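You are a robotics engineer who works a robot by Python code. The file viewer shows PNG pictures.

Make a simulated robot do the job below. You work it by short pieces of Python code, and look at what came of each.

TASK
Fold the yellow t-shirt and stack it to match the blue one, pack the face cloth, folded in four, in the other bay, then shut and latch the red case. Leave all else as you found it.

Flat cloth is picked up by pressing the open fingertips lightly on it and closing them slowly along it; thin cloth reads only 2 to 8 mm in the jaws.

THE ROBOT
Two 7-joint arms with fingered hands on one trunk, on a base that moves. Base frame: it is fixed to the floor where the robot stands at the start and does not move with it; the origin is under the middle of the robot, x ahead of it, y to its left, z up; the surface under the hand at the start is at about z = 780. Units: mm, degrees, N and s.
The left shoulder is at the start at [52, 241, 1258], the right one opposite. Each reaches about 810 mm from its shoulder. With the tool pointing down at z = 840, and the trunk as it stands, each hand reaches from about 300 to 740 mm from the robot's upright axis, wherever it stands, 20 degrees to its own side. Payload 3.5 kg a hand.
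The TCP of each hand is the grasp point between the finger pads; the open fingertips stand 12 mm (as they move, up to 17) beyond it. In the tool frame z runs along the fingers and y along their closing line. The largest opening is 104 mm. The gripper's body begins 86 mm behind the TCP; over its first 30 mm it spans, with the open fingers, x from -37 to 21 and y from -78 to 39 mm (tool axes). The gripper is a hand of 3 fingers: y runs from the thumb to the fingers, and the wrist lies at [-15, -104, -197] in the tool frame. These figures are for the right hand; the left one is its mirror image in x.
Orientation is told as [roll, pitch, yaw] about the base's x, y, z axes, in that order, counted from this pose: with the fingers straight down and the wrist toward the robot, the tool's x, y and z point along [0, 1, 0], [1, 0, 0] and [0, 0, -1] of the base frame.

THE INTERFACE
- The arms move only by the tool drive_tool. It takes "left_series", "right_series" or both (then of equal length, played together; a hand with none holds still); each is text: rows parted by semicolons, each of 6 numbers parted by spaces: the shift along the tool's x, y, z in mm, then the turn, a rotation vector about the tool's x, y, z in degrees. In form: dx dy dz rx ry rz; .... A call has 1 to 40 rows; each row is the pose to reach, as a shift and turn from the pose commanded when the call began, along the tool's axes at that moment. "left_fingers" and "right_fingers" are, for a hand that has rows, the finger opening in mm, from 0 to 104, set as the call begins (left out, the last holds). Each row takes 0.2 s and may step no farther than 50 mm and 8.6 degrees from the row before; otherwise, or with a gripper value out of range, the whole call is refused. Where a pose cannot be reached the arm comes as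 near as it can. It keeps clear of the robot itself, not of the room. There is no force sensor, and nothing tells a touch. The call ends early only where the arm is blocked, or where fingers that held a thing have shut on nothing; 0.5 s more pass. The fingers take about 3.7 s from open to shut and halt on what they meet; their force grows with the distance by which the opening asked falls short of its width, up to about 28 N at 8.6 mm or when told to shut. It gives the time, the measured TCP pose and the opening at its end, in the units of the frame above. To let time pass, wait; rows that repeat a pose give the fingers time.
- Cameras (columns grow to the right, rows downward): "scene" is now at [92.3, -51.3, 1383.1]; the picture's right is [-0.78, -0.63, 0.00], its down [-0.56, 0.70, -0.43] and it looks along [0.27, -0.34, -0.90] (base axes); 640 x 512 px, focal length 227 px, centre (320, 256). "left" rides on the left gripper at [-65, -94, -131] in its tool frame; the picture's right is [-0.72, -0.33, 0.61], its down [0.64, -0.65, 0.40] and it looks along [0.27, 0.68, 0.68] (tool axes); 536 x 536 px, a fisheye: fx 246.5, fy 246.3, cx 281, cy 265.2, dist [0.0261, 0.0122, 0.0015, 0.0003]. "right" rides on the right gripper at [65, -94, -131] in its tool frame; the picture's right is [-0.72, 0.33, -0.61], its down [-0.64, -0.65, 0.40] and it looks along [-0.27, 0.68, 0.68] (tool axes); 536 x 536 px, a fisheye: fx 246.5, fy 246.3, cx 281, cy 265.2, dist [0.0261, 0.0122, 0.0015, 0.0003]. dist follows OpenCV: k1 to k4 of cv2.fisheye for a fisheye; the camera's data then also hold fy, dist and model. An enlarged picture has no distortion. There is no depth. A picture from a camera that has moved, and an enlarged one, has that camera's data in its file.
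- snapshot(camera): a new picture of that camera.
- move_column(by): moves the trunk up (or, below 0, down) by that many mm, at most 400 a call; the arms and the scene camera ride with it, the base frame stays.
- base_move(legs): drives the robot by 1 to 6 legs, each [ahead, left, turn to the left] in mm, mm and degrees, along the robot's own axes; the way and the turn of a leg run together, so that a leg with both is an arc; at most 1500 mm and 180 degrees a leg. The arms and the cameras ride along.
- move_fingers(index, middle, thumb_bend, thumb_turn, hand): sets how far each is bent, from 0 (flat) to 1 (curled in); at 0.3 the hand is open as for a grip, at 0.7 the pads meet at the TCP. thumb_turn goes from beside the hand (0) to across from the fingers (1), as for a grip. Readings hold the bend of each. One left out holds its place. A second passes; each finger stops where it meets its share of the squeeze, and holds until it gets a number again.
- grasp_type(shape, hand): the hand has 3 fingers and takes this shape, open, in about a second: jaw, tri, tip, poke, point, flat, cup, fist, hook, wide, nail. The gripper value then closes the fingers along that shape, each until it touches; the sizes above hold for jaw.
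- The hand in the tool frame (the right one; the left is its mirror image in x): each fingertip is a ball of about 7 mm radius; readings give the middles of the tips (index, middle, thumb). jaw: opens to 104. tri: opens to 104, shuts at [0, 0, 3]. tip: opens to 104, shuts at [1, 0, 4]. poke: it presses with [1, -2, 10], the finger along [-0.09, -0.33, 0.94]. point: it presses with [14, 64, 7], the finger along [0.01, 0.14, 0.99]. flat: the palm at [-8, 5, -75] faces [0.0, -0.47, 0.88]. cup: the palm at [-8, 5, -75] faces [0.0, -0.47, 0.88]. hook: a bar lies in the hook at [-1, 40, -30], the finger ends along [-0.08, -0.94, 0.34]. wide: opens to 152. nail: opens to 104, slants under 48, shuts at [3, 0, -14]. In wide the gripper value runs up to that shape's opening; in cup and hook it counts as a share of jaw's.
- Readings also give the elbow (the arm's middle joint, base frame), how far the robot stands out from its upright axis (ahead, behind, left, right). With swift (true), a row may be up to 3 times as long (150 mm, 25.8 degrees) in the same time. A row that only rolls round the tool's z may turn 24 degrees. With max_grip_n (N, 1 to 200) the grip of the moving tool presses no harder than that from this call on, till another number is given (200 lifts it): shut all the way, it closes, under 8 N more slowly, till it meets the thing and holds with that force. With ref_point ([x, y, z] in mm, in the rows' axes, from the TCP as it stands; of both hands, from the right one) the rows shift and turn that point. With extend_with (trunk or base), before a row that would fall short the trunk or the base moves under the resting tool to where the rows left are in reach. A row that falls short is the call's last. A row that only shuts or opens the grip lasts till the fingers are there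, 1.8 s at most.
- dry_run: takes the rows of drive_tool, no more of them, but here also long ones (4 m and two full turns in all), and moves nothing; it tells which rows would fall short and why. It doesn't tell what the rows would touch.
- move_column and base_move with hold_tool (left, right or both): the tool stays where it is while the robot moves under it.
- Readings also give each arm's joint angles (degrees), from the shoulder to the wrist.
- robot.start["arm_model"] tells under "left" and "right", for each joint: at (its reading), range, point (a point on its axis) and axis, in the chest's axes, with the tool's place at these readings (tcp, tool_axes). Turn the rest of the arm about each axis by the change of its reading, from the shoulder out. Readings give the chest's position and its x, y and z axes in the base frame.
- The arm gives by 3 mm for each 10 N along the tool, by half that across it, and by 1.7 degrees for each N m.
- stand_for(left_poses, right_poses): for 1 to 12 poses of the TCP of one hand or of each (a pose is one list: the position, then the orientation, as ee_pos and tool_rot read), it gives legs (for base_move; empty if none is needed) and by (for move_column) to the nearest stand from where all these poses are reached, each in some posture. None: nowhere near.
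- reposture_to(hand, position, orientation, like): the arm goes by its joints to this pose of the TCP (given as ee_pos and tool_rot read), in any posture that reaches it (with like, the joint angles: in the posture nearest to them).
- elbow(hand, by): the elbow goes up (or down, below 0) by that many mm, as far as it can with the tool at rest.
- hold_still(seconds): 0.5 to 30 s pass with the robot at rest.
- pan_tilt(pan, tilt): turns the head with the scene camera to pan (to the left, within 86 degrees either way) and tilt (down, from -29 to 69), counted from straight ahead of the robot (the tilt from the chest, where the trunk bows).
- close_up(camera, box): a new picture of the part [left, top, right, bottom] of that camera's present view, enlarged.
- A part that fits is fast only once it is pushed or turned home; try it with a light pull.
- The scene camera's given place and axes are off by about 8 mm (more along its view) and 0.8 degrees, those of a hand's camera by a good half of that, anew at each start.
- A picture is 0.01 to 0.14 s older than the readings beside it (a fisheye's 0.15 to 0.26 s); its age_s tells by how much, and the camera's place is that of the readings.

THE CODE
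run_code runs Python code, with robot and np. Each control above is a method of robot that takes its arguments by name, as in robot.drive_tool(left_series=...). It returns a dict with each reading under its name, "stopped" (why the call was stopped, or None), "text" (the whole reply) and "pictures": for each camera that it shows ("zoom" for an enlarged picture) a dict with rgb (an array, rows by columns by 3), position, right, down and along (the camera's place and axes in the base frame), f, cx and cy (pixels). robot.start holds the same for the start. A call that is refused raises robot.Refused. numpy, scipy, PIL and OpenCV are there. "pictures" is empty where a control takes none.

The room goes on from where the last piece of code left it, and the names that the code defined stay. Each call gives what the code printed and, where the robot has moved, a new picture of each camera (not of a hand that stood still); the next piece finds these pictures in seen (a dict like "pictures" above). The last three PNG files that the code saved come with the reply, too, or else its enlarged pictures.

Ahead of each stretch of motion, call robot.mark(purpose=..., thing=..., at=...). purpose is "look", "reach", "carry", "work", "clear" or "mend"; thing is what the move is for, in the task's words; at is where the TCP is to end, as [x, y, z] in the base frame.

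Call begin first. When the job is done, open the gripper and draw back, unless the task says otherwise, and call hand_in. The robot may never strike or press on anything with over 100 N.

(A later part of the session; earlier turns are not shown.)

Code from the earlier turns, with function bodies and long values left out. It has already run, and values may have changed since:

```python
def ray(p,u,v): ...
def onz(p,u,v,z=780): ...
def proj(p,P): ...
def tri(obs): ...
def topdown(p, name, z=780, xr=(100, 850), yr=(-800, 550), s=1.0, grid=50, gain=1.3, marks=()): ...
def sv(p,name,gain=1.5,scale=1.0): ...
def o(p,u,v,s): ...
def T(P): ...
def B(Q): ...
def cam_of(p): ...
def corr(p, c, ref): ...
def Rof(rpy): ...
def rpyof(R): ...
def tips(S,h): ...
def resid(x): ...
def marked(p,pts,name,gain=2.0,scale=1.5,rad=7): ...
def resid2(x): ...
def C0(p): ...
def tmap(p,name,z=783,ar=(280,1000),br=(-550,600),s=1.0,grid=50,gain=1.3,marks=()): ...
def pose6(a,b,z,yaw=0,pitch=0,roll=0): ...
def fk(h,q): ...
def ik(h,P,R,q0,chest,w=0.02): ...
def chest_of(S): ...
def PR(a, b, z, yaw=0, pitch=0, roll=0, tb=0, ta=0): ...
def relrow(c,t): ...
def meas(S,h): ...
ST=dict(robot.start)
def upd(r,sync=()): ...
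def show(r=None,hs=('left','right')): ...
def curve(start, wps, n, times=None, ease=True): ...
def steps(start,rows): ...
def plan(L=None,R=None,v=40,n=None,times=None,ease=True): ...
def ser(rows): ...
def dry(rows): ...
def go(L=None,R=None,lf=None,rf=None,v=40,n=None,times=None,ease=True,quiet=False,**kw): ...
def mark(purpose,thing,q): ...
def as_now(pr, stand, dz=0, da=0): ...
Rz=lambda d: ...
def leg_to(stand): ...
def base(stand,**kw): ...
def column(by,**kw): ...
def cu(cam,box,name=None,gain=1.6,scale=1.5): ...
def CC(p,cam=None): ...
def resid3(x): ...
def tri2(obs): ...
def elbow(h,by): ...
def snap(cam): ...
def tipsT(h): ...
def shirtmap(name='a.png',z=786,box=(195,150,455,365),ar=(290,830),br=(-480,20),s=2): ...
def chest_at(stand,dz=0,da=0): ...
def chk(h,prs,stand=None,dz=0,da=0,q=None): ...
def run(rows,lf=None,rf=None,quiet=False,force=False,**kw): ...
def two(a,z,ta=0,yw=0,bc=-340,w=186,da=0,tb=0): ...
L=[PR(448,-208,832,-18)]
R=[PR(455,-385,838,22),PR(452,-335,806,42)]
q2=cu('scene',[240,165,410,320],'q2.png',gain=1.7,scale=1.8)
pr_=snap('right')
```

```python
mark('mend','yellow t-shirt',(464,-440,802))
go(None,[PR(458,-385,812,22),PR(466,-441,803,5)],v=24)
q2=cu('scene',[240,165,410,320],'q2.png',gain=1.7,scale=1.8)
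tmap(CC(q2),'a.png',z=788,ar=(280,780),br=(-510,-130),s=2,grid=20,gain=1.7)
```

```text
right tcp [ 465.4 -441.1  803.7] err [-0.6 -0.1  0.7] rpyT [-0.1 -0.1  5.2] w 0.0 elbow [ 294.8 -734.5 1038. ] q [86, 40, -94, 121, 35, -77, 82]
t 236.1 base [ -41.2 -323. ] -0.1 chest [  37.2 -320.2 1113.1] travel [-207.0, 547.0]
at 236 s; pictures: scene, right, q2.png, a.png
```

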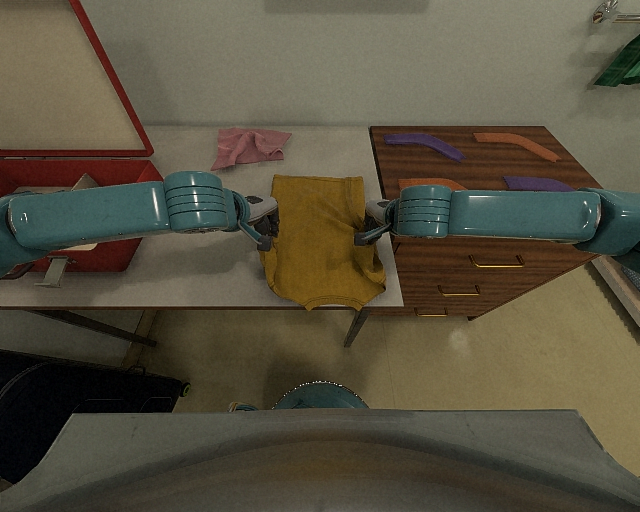

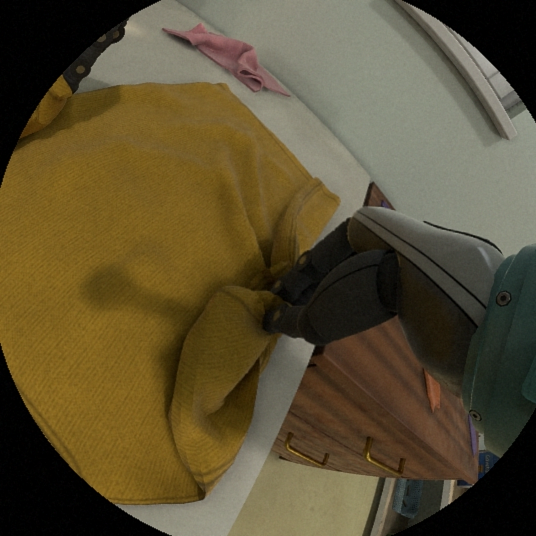

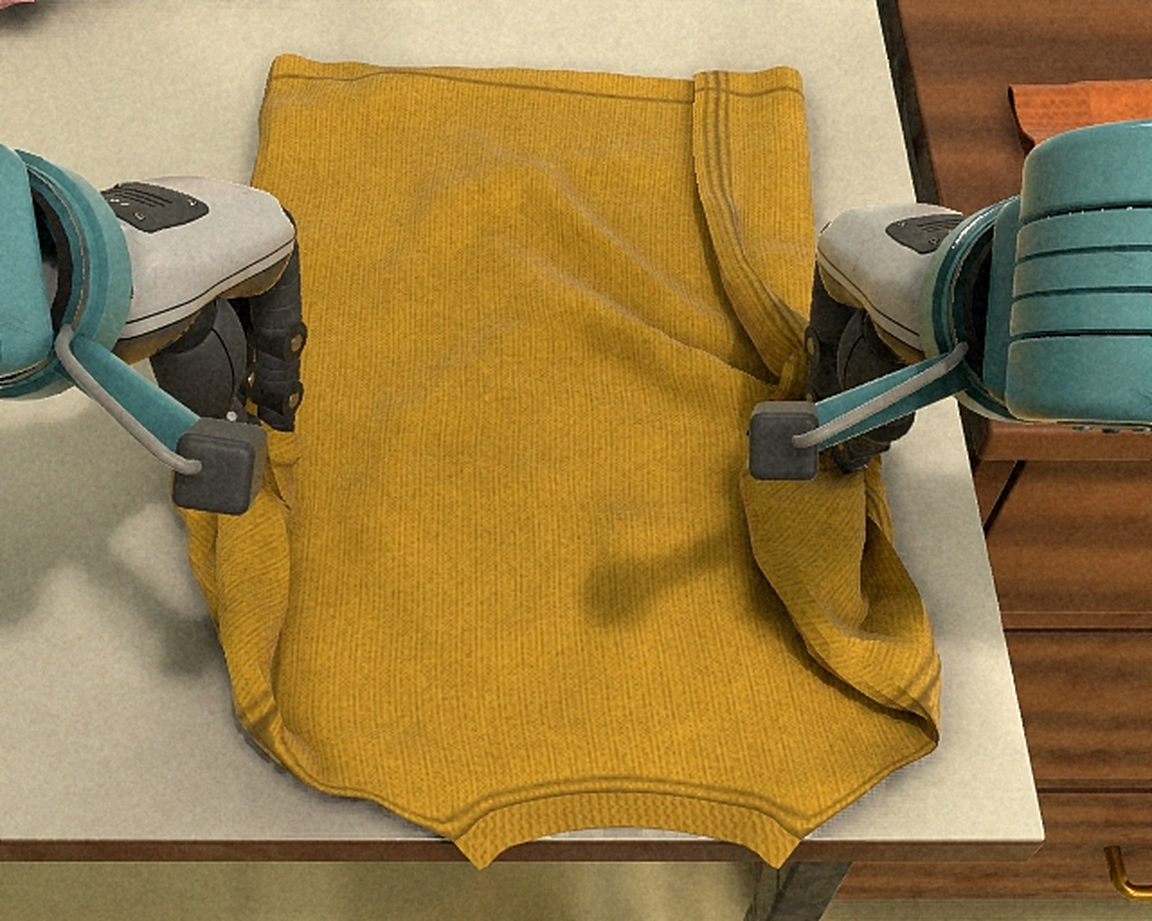

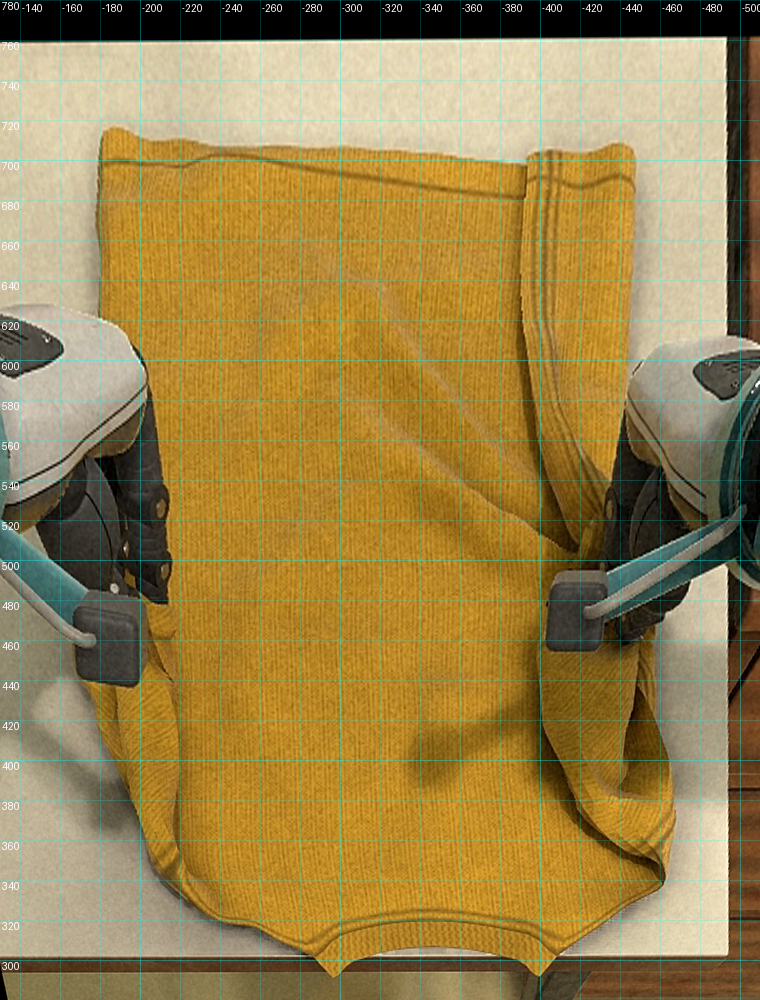

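```python
mark('mend','yellow t-shirt',(434,-362,805))
R=[PR(484,-441,803,5),PR(484,-446,835,8),PR(440,-478,872,22),PR(425,-482,872,25)]
L=[PR(447,-209,832,-18),PR(446,-235,850,-24),PR(438,-320,842,-42),PR(434,-358,808,-48)]
chk('left',L);chk('right',R)
go(L,R,rf=38,n=15,times=[6,8.5,12,15],ease=False)
print(ST['left_fingertips'])
```

```text
left err 0.0 q [83, 44, -86, 126, 40, -75, 68] elbow [ 282.   108.4 1033.8] wrist [ 352.4 -162.5 1029.3] cam [ 337.5 -241.8  963. ]
   left err 0.0 q [86, 40, -85, 124, 44, -74, 63] elbow [ 295.5   94.3 1041.8] wrist [ 356.8 -178.8 1047.3] cam [ 333.7 -256.1  981. ]
   left err 0.0 q [87, 28, -87, 115, 49, -66, 50] elbow [ 326.5   37.4 1036.1] wrist [ 370.6 -239.  1039.3] cam [ 324.7 -305.4  973. ]
   left err 0.0 q [84, 22, -90, 109, 46, -61, 46] elbow [ 332.7    6.  1017.8] wrist [ 375.4 -270.3 1005.3] cam [ 322.8 -331.6  939. ]
   right err 0.0 q [87, 39, -93, 116, 36, -75, 80] elbow [ 298.5 -729.6 1039.1] wrist [ 381.4 -465.1 1000.2] cam [ 384.7 -384.4  934. ]
   right err 0.0 q [90, 42, -91, 119, 42, -75, 76] elbow [ 295.4 -740.2 1057.2] wrist [ 382.8 -475.4 1032.2] cam [ 381.9 -394.7  966. ]
   right err 0.0 q [94, 55, -90, 130, 51, -67, 60] elbow [ 250.  -792.6 1082. ] wrist [ 348.9 -531.1 1069.2] cam [ 328.5 -452.9 1003. ]
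   right err 0.0 q [94, 58, -90, 133, 52, -66, 58] elbow [ 238.8 -801.6 1083.2] wrist [ 336.8 -539.8 1069.2] cam [ 312.3 -462.8 1003. ]
left tcp [ 433.7 -358.3  808.1] err [-0.3 -0.3  0.1] rpyT [  0.2   0.2 -48. ] w 0.0 elbow [ 332.4    4.6 1017. ] q [84, 22, -90, 108, 46, -62, 45]
right tcp [ 424.4 -482.   872.5] err [-0.6 -0.   0.5] rpyT [-0.1  0.1 24.8] w 36.3 elbow [ 238.4 -801.3 1083. ] q [94, 58, -90, 133, 52, -66, 58]
t 239.6 base [ -41.2 -323. ] -0.1 chest [  36.9 -320.1 1113.6] travel [-207.0, 547.0]
[[-7.2, 4.4, 4.1], [12.7, 0.4, 3.8], [0.9, -6.5, 4.1]]
at 240 s; pictures: scene, right, left
```

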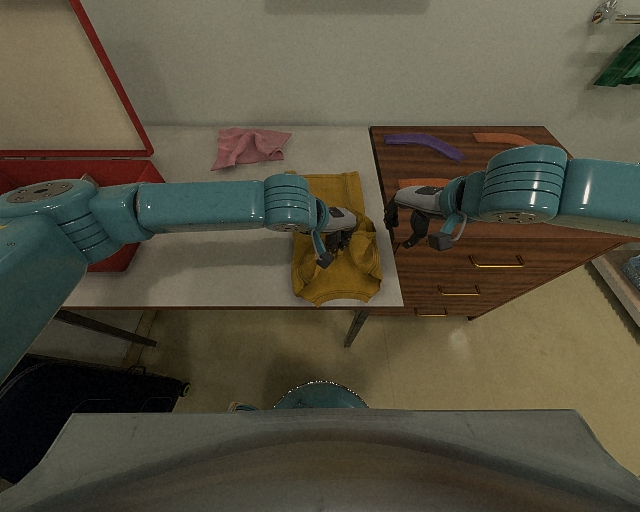

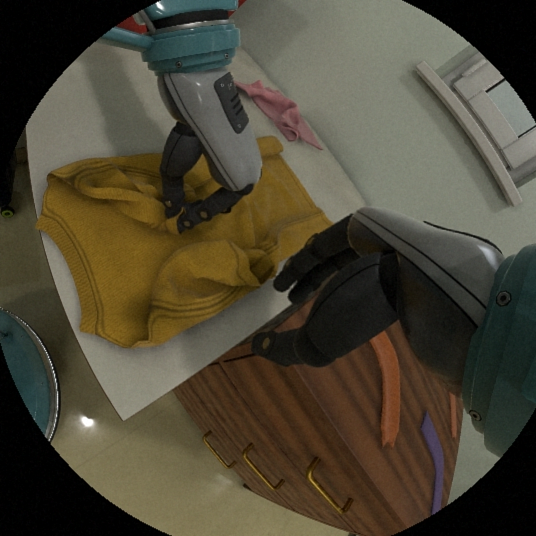

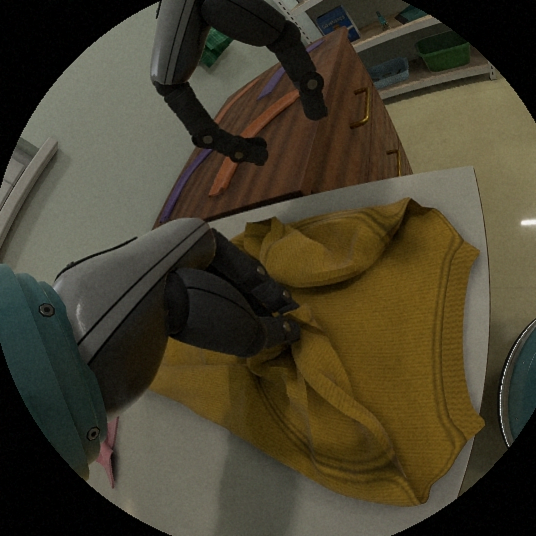

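```python
q2=cu('scene',[240,165,410,320],'q2.png',gain=1.7,scale=1.8)
tmap(CC(q2),'a.png',z=788,ar=(280,780),br=(-510,-130),s=2,grid=20,gain=1.7)
pl=snap('left'); tmap(pl,'b.png',z=788,ar=(280,780),br=(-510,-130),s=2,grid=20,gain=1.9)
```

```text
at 240 s; pictures: q2.png, a.png, b.png
```

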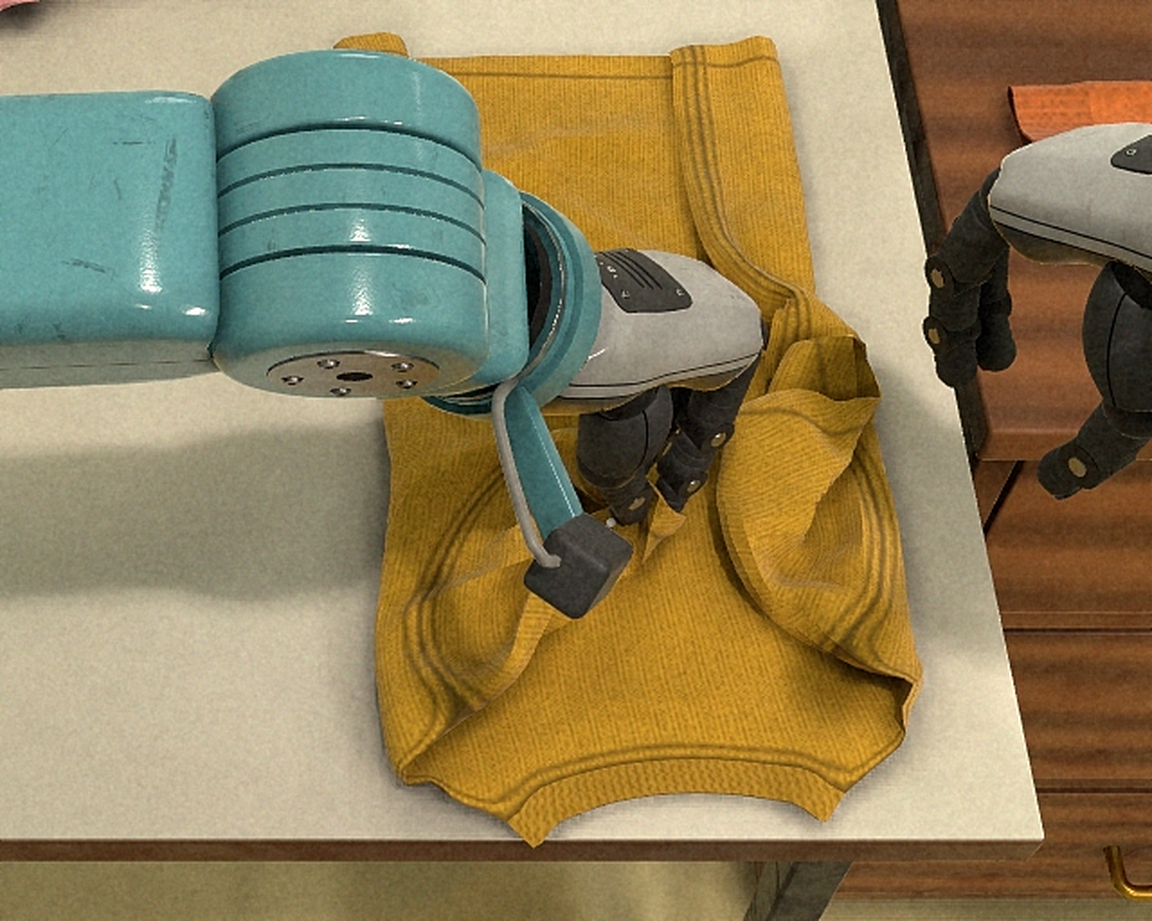

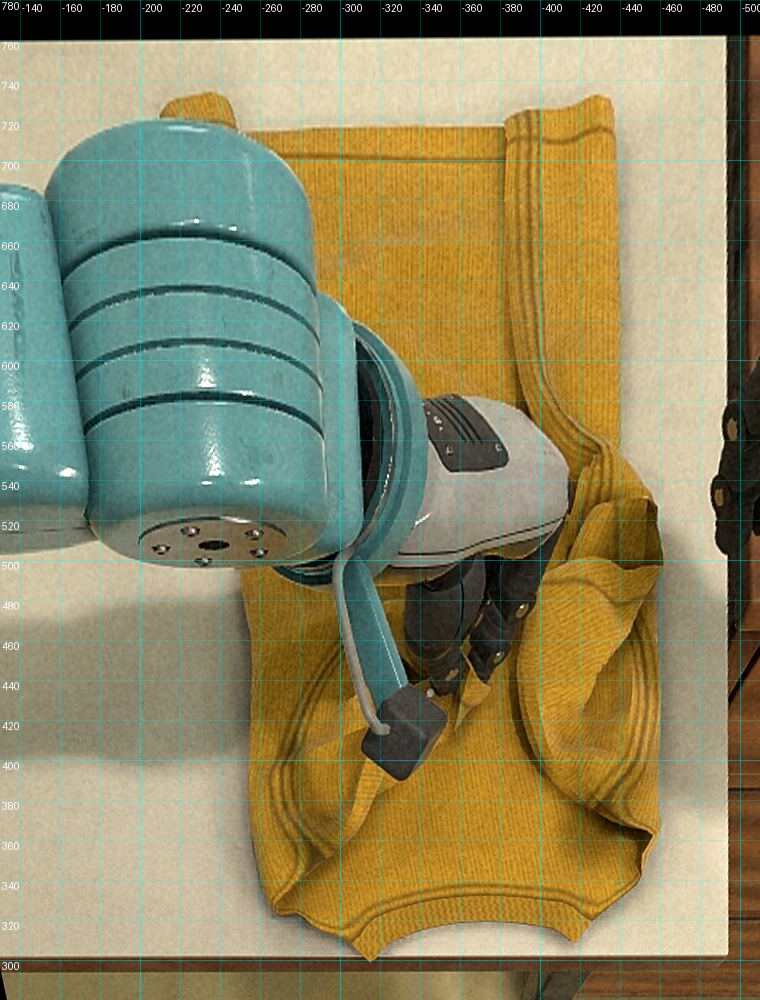

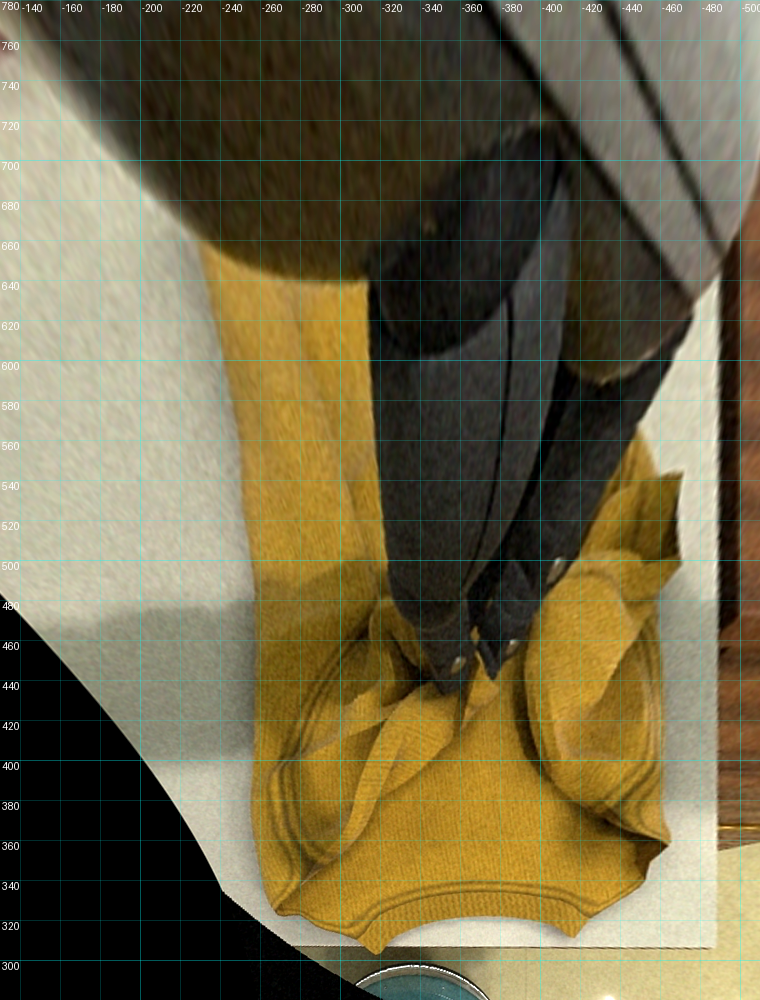

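```python
L=[PR(432,-335,860,-46),PR(432,-312,900,-45),PR(434,-350,850,-47),PR(436,-380,806,-50,tb=-8)]
chk('left',L)
go(L,None,v=22)
print(ST['left_fingertips'])
```

```text
left err 0.0 q [89, 26, -86, 115, 52, -67, 47] elbow [ 332.5   27.7 1045.5] wrist [ 370.4 -249.4 1057.3] cam [ 319.9 -312.5  991. ]
   left err 0.0 q [93, 30, -82, 119, 59, -70, 46] elbow [ 328.2   47.9 1068.4] wrist [ 368.9 -227.5 1097.3] cam [ 319.6 -291.5 1031. ]
   left err 0.0 q [88, 23, -86, 112, 51, -66, 46] elbow [ 336.    13.9 1039.4] wrist [ 373.9 -263.4 1047.3] cam [ 322.4 -325.6  981. ]
   left err 0.0 q [80, 23, -88, 107, 44, -53, 44] elbow [ 324.5   10.3 1000.3] wrist [ 380.5 -263.8  988.9] cam [ 325.8 -331.8  931.5]
left tcp [ 435.1 -380.2  806.3] err [-0.9 -0.2  0.3] rpyT [ -5.1  -6.2 -49.7] w 0.0 elbow [ 325.3   10.8 1000. ] q [80, 23, -88, 107, 44, -53, 44]
t 243.7 base [ -41.2 -323. ] -0.1 chest [  37.3 -320.2 1113. ] travel [-207.0, 547.0]
[[-7.2, 4.4, 4.1], [11.6, 1.1, 3.2], [0.9, -6.5, 4.1]]
at 244 s; pictures: scene, left
```

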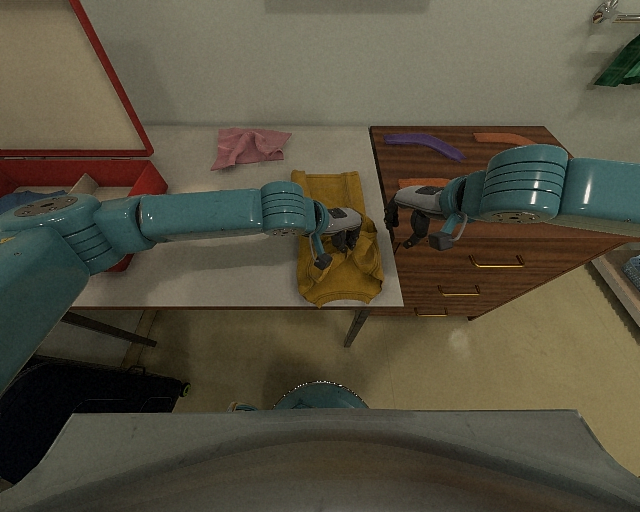

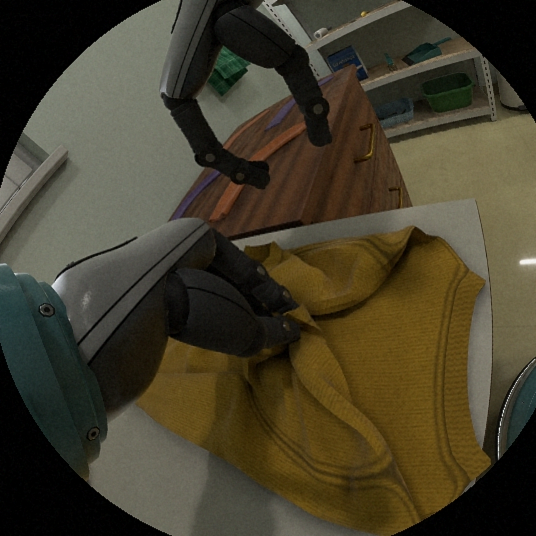

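```python
def maps(z=788,box=(240,165,410,320),cam='left',ar=(280,780),br=(-510,-130)):
    global q2,ph
    q2=cu('scene',list(box),'q2.png',gain=1.7,scale=1.8)
    tmap(CC(q2),'a.png',z=z,ar=ar,br=br,s=2,grid=20,gain=1.7)
    if cam: ph=snap(cam); tmap(ph,'b.png',z=z,ar=ar,br=br,s=2,grid=20,gain=1.9)
maps()
```

```text
at 244 s; pictures: q2.png, a.png, b.png
```

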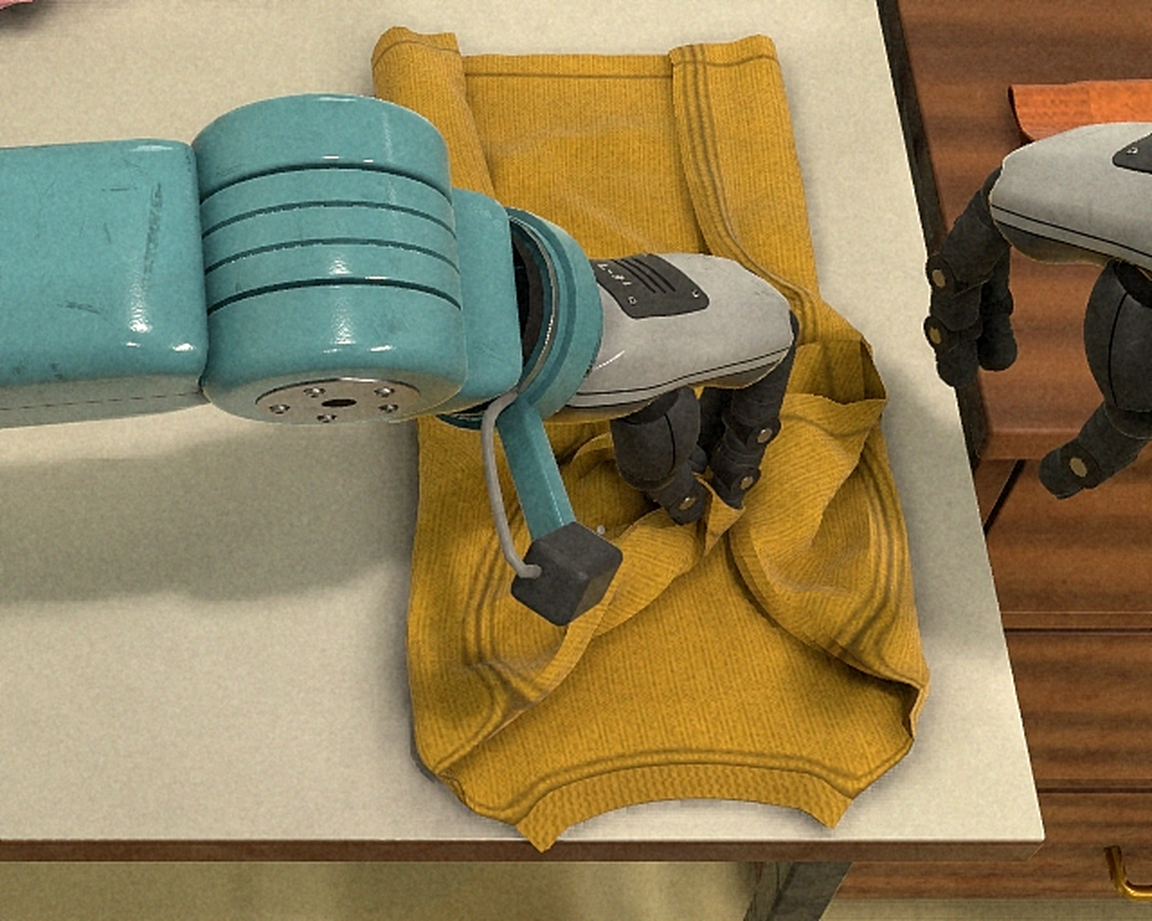

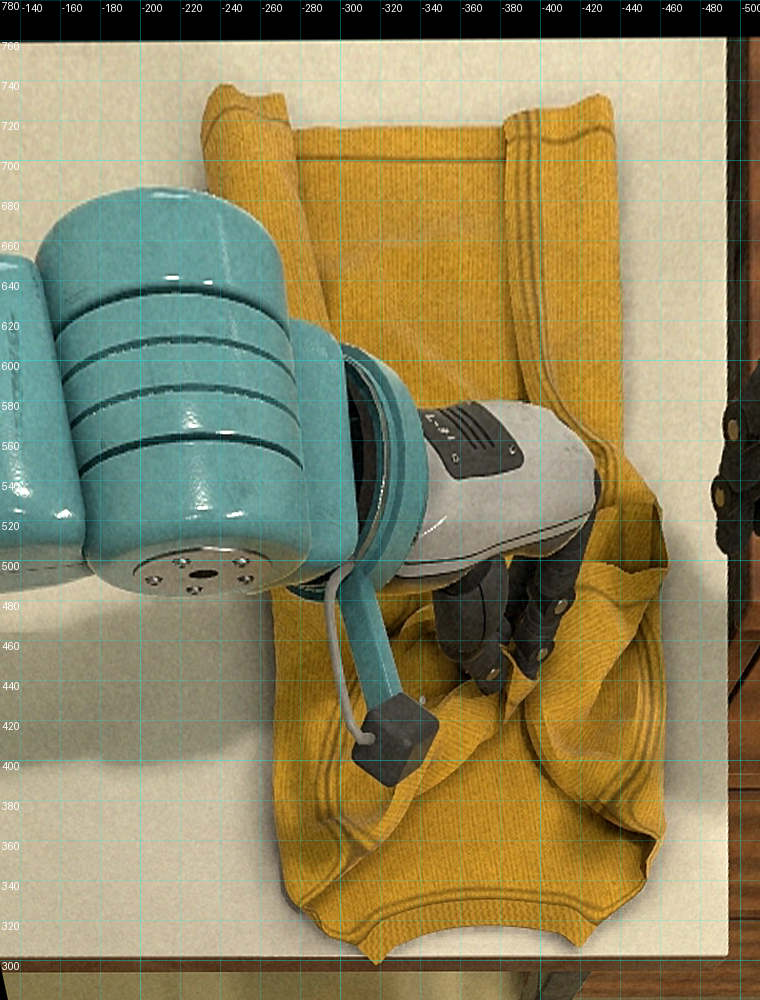

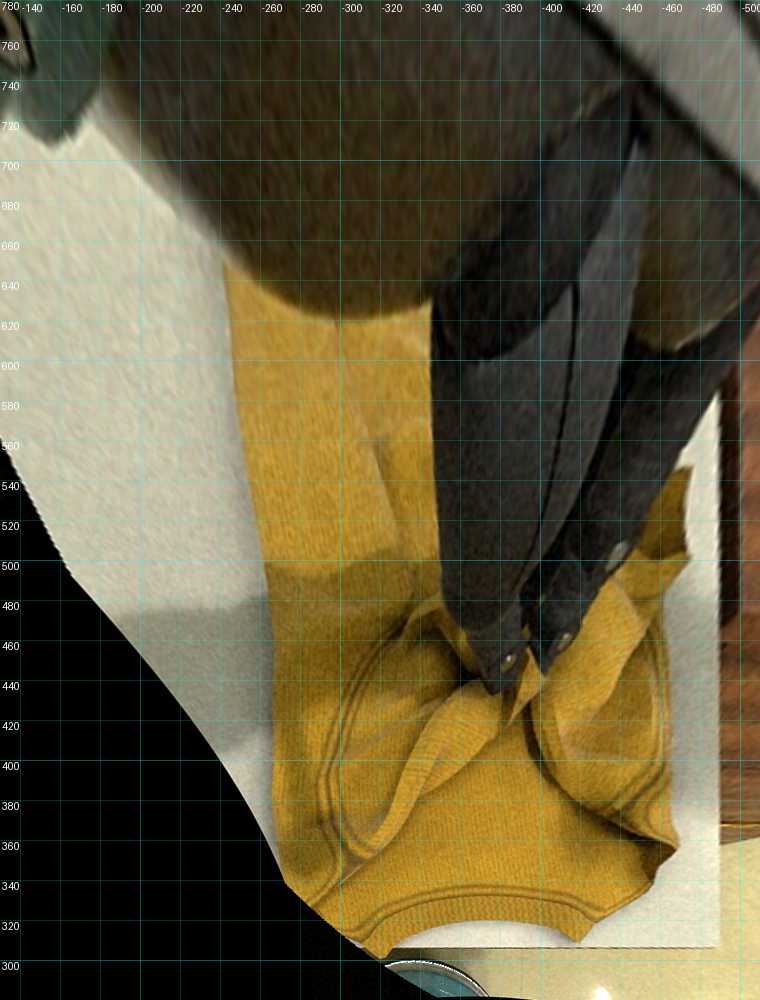

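```python
L=[PR(442,-388,805,-50,tb=-8),PR(444,-388,835,-48,tb=-6),PR(500,-250,890,-30)]
chk('left',L)
go(L,None,lf=22,n=11,times=[3.5,5.5,11],ease=False)
```

```text
left err 0.0 q [80, 21, -88, 105, 45, -52, 44] elbow [ 327.9    1.7 1000.7] wrist [ 386.5 -271.8  987.9] cam [ 331.8 -339.8  930.5]
   left err 0.0 q [84, 20, -86, 106, 48, -58, 46] elbow [ 336.4   -4.6 1019.5] wrist [ 385.4 -280.2 1022.1] cam [ 332.8 -348.1  962.5]
   left err 0.0 q [92, 36, -82, 111, 56, -69, 48] elbow [ 314.    74.6 1065.8] wrist [ 417.1 -184.8 1087.3] cam [ 386.1 -259.3 1021. ]
left tcp [ 499.6 -250.1  890.6] err [-0.4 -0.1  0.6] rpyT [  0.1   0.  -30.2] w 23.3 elbow [ 313.6   75.2 1066. ] q [92, 36, -82, 111, 56, -69, 48]
t 246.9 base [ -41.2 -323. ] -0.1 chest [  37.6 -320.4 1112.3] travel [-207.0, 547.0]
at 247 s; pictures: scene, left
```

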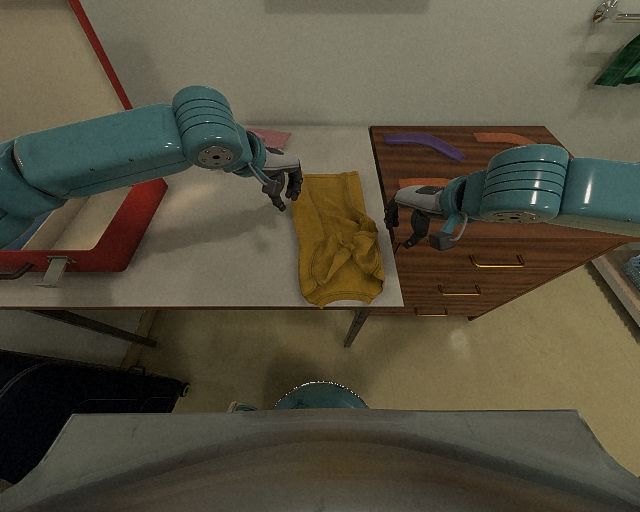

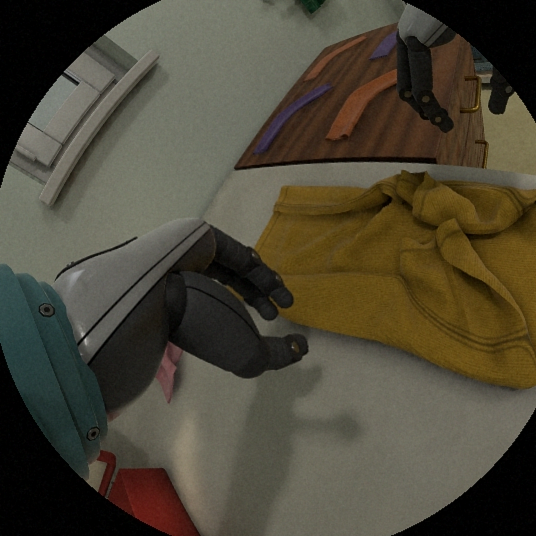

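```python
x2=cu('scene',[315,200,405,300],'x2.png',gain=1.7,scale=1.7)
x3=cu('right',[120,195,320,375],'x3.png',gain=1.9,scale=1.7)
x1=cu('left',[370,150,536,330],'x1.png',gain=1.9,scale=1.7)
```

```text
at 247 s; pictures: x2.png, x3.png, x1.png
```

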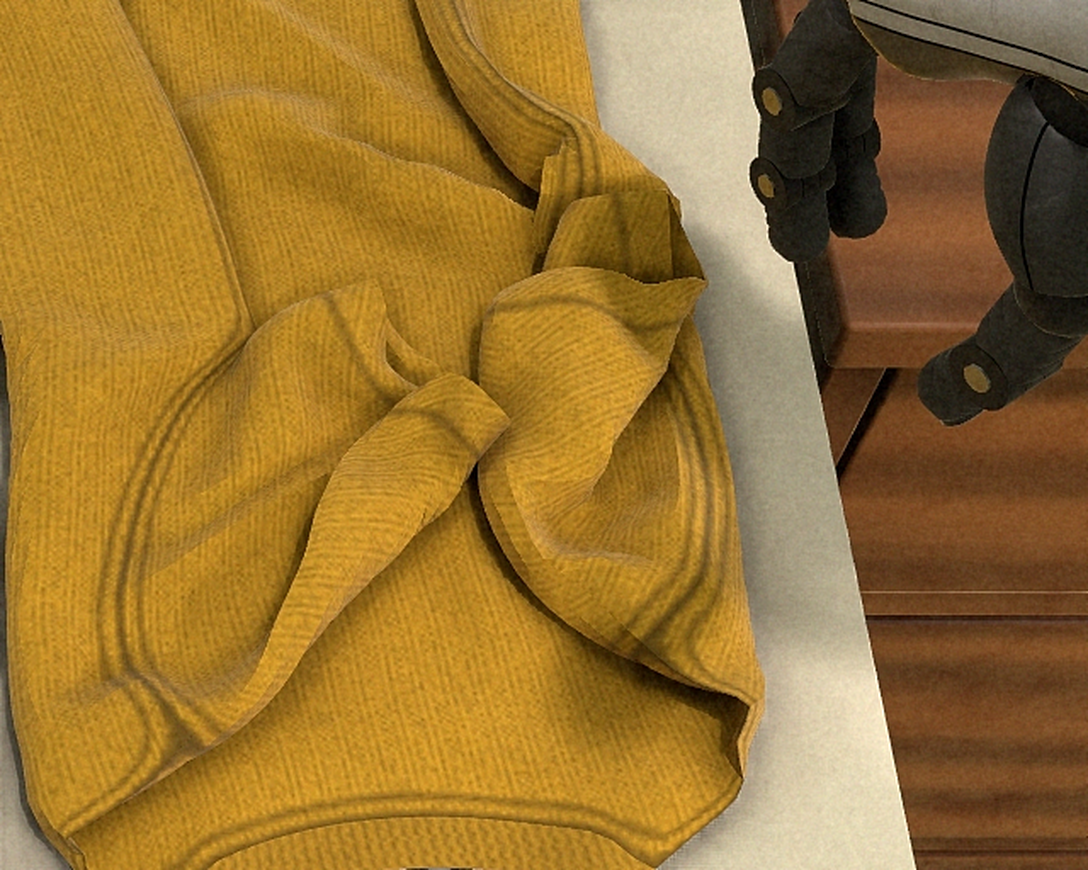

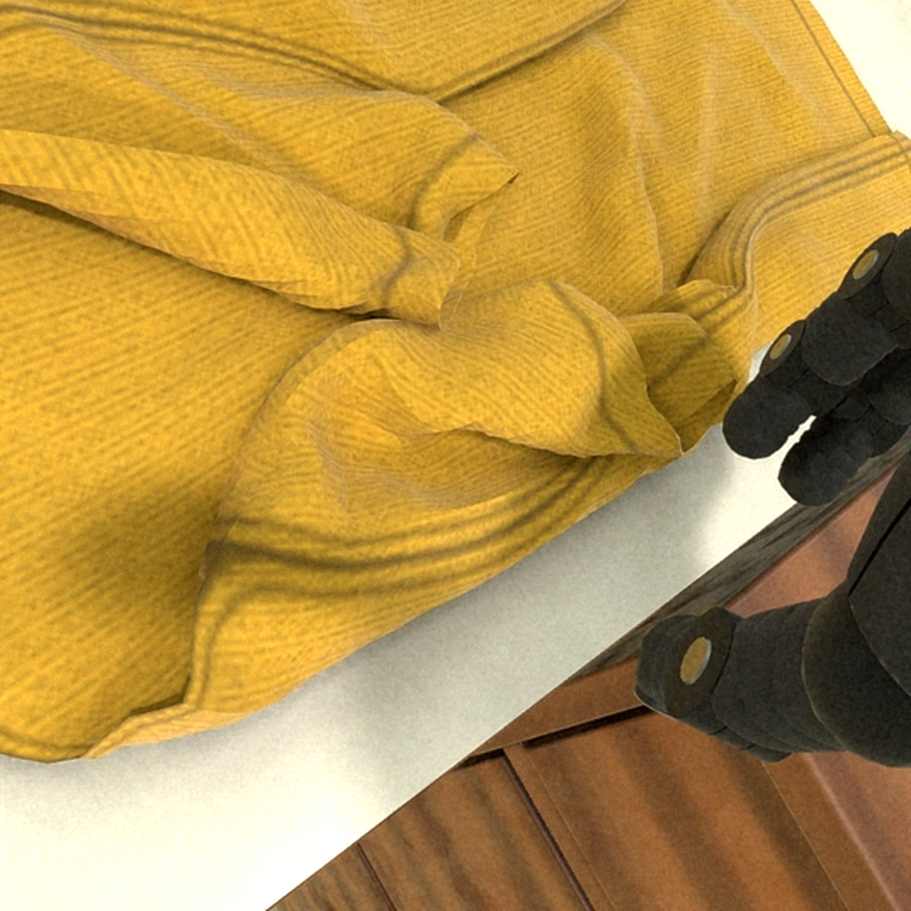

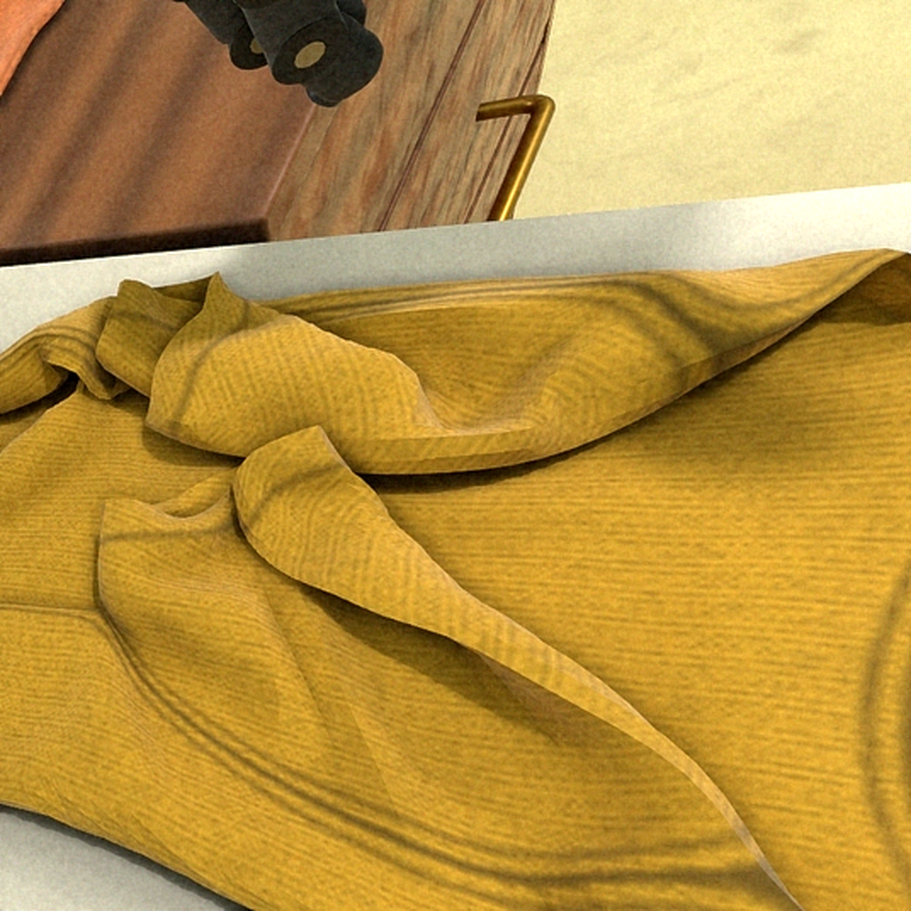

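```python
s=1.7
for nm,(p2,p1,p3) in dict(peak=((706,280),(218,272),(682,455)),peak2=((668,190),(122,280),(738,378)),C=((490,320),(148,425),(550,280)),S=((625,635),(685,392),(208,545)),loop=((752,702),(890,249),(188,705)),ridge=((555,558),(535,410),(322,455)),lC=((510,418),(320,426),(440,328))).items():
    print(nm,tri2([o(x1,*p1,s),o(x3,*p3,s),o(x2,*p2,s)]),tri2([o(x1,*p1,s),o(x3,*p3,s)])[0])
maps(z=790,cam='right')
```

```text
peak (array([ 482.5, -463.3,  803. ]), array([0.8, 1. , 1.5])) [ 482.2 -464.   802.2]
peak2 (array([ 507.6, -453.1,  812.9]), array([0.3, 0.6, 0.6])) [ 507.4 -453.3  812.7]
C (array([ 480.2, -403. ,  795. ]), array([4.4, 1.4, 3.6])) [ 481.2 -402.9  796.9]
S (array([ 374.1, -429.5,  792. ]), array([1.3, 2.7, 3.3])) [ 373.  -430.2  788.5]
loop (array([ 354.1, -457. ,  802.5]), array([0.9, 0.7, 0.5])) [ 354.1 -457.2  802.6]
ridge (array([ 398.7, -418.8,  793.2]), array([2.7, 4.1, 5.2])) [ 398.  -422.   792.4]
lC (array([ 437.1, -405.4,  801.6]), array([0.8, 1.2, 1.7])) [ 436.7 -406.3  801. ]
at 247 s; pictures: q2.png, a.png, b.png
```

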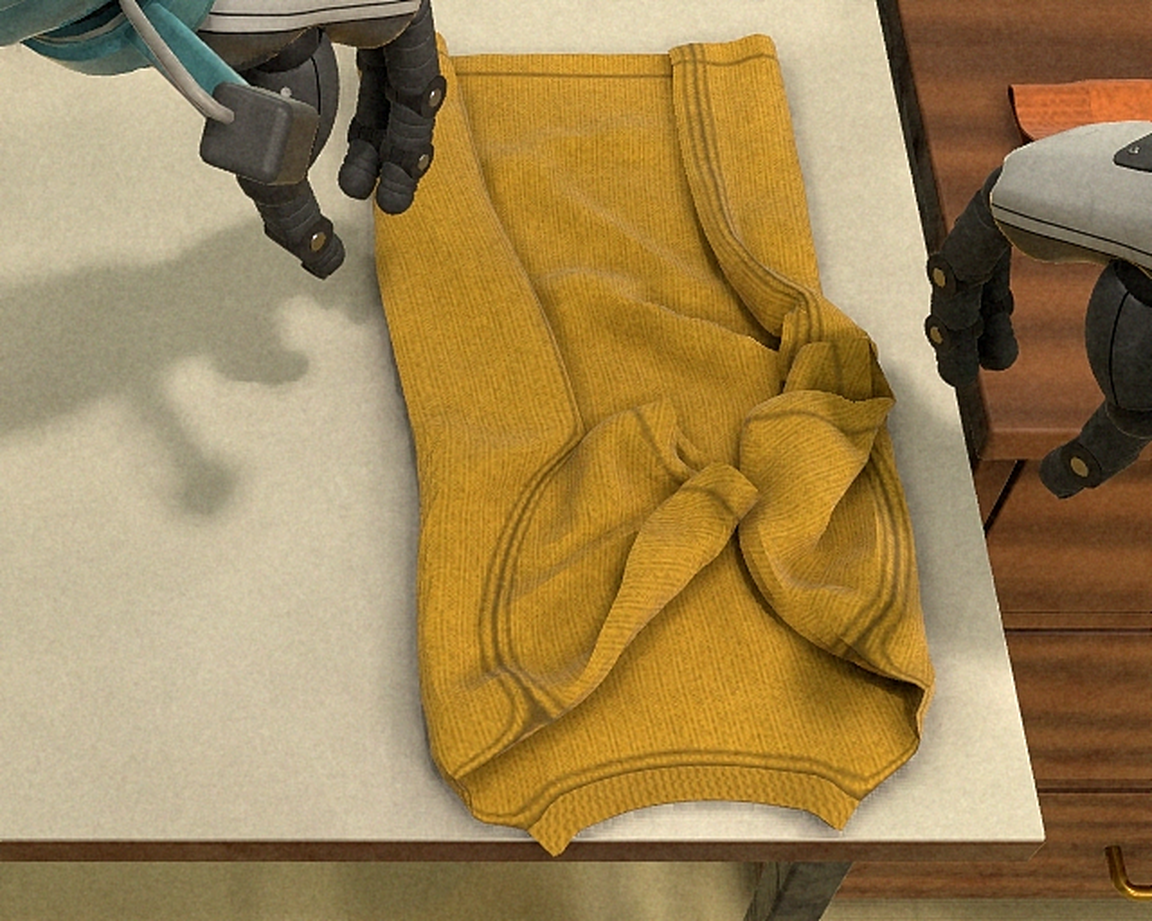

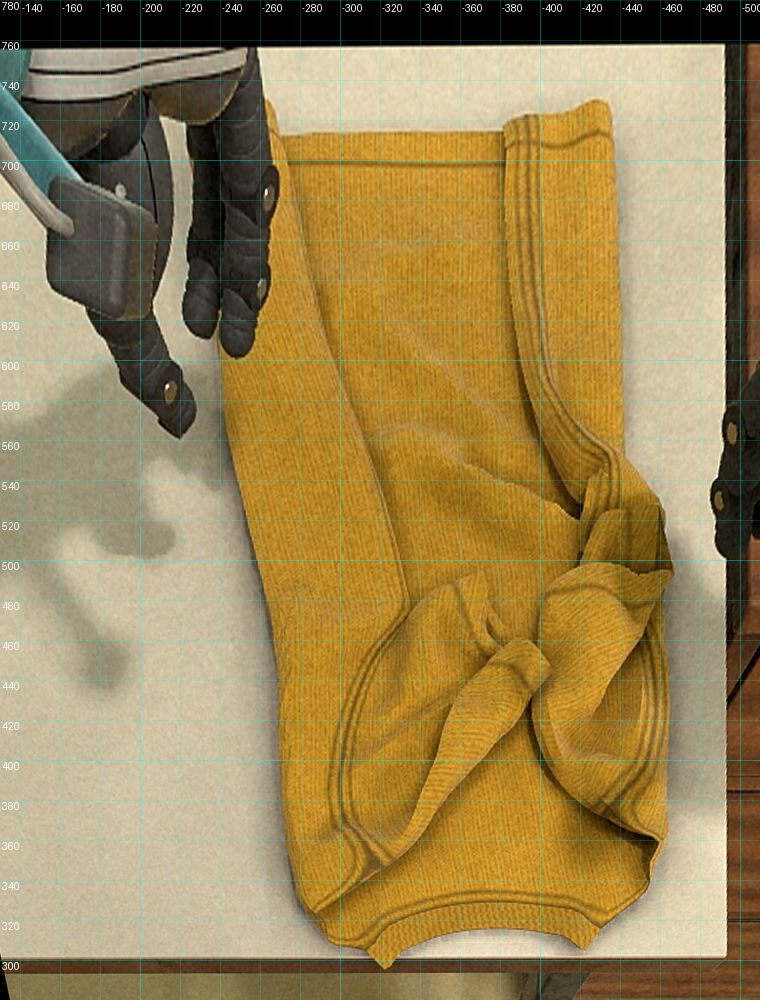

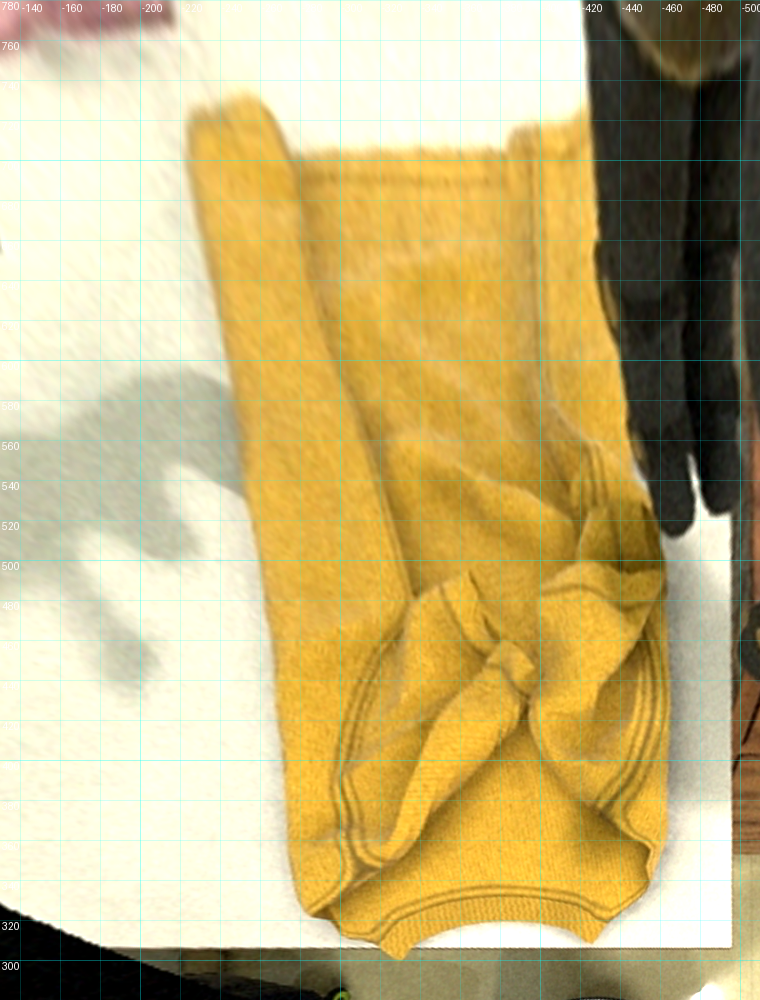

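```python
w3=cu('right',[215,110,315,210],'w3.png',gain=1.9,scale=1.5)
w1=cu('left',[215,215,315,315],'w1.png',gain=1.9,scale=1.5)
w2=cu('scene',[280,160,330,200],'w2.png',gain=1.7,scale=1.5)
for a_,ta_ in ((700,0),(705,-5),(710,-8)):
    chk('left',[PR(a_,-255,798,-10,ta=ta_),PR(a_,-310,800,-15,ta=ta_)])
```

```text
left err 0.1 q [88, 1, -81, 33, 58, -49, 29] elbow [ 351.2 -100.6 1038.2] wrist [ 599.8 -222.   995.3] cam [ 596.1 -302.7  929. ]
   left err 4.0 q [89, -13, -77, 11, 63, -44, 14] elbow [ 338.3 -176.7 1050. ] wrist [ 597.9 -266.7  996.5] cam [ 592.4 -348.5  931. ]
   left err 0.0 q [87, 5, -84, 41, 52, -46, 38] elbow [ 350.5  -81.4 1032.6] wrist [ 588.  -222.   985.8] cam [ 590.1 -302.7  919.4]
   left err 0.0 q [88, -7, -82, 25, 56, -42, 26] elbow [ 344.4 -146.4 1038.3] wrist [ 591.3 -268.4  988.1] cam [ 586.4 -348.5  921.1]
   left err 0.0 q [87, 6, -85, 44, 47, -44, 42] elbow [ 349.7  -76.2 1029.6] wrist [ 583.3 -222.   979.5] cam [ 588.9 -302.7  913.3]
   left err 0.0 q [87, -5, -84, 29, 52, -40, 31] elbow [ 345.5 -136.  1034. ] wrist [ 586.6 -268.4  981.9] cam [ 585.2 -348.5  914.7]
at 247 s; pictures: w3.png, w1.png, w2.png
```

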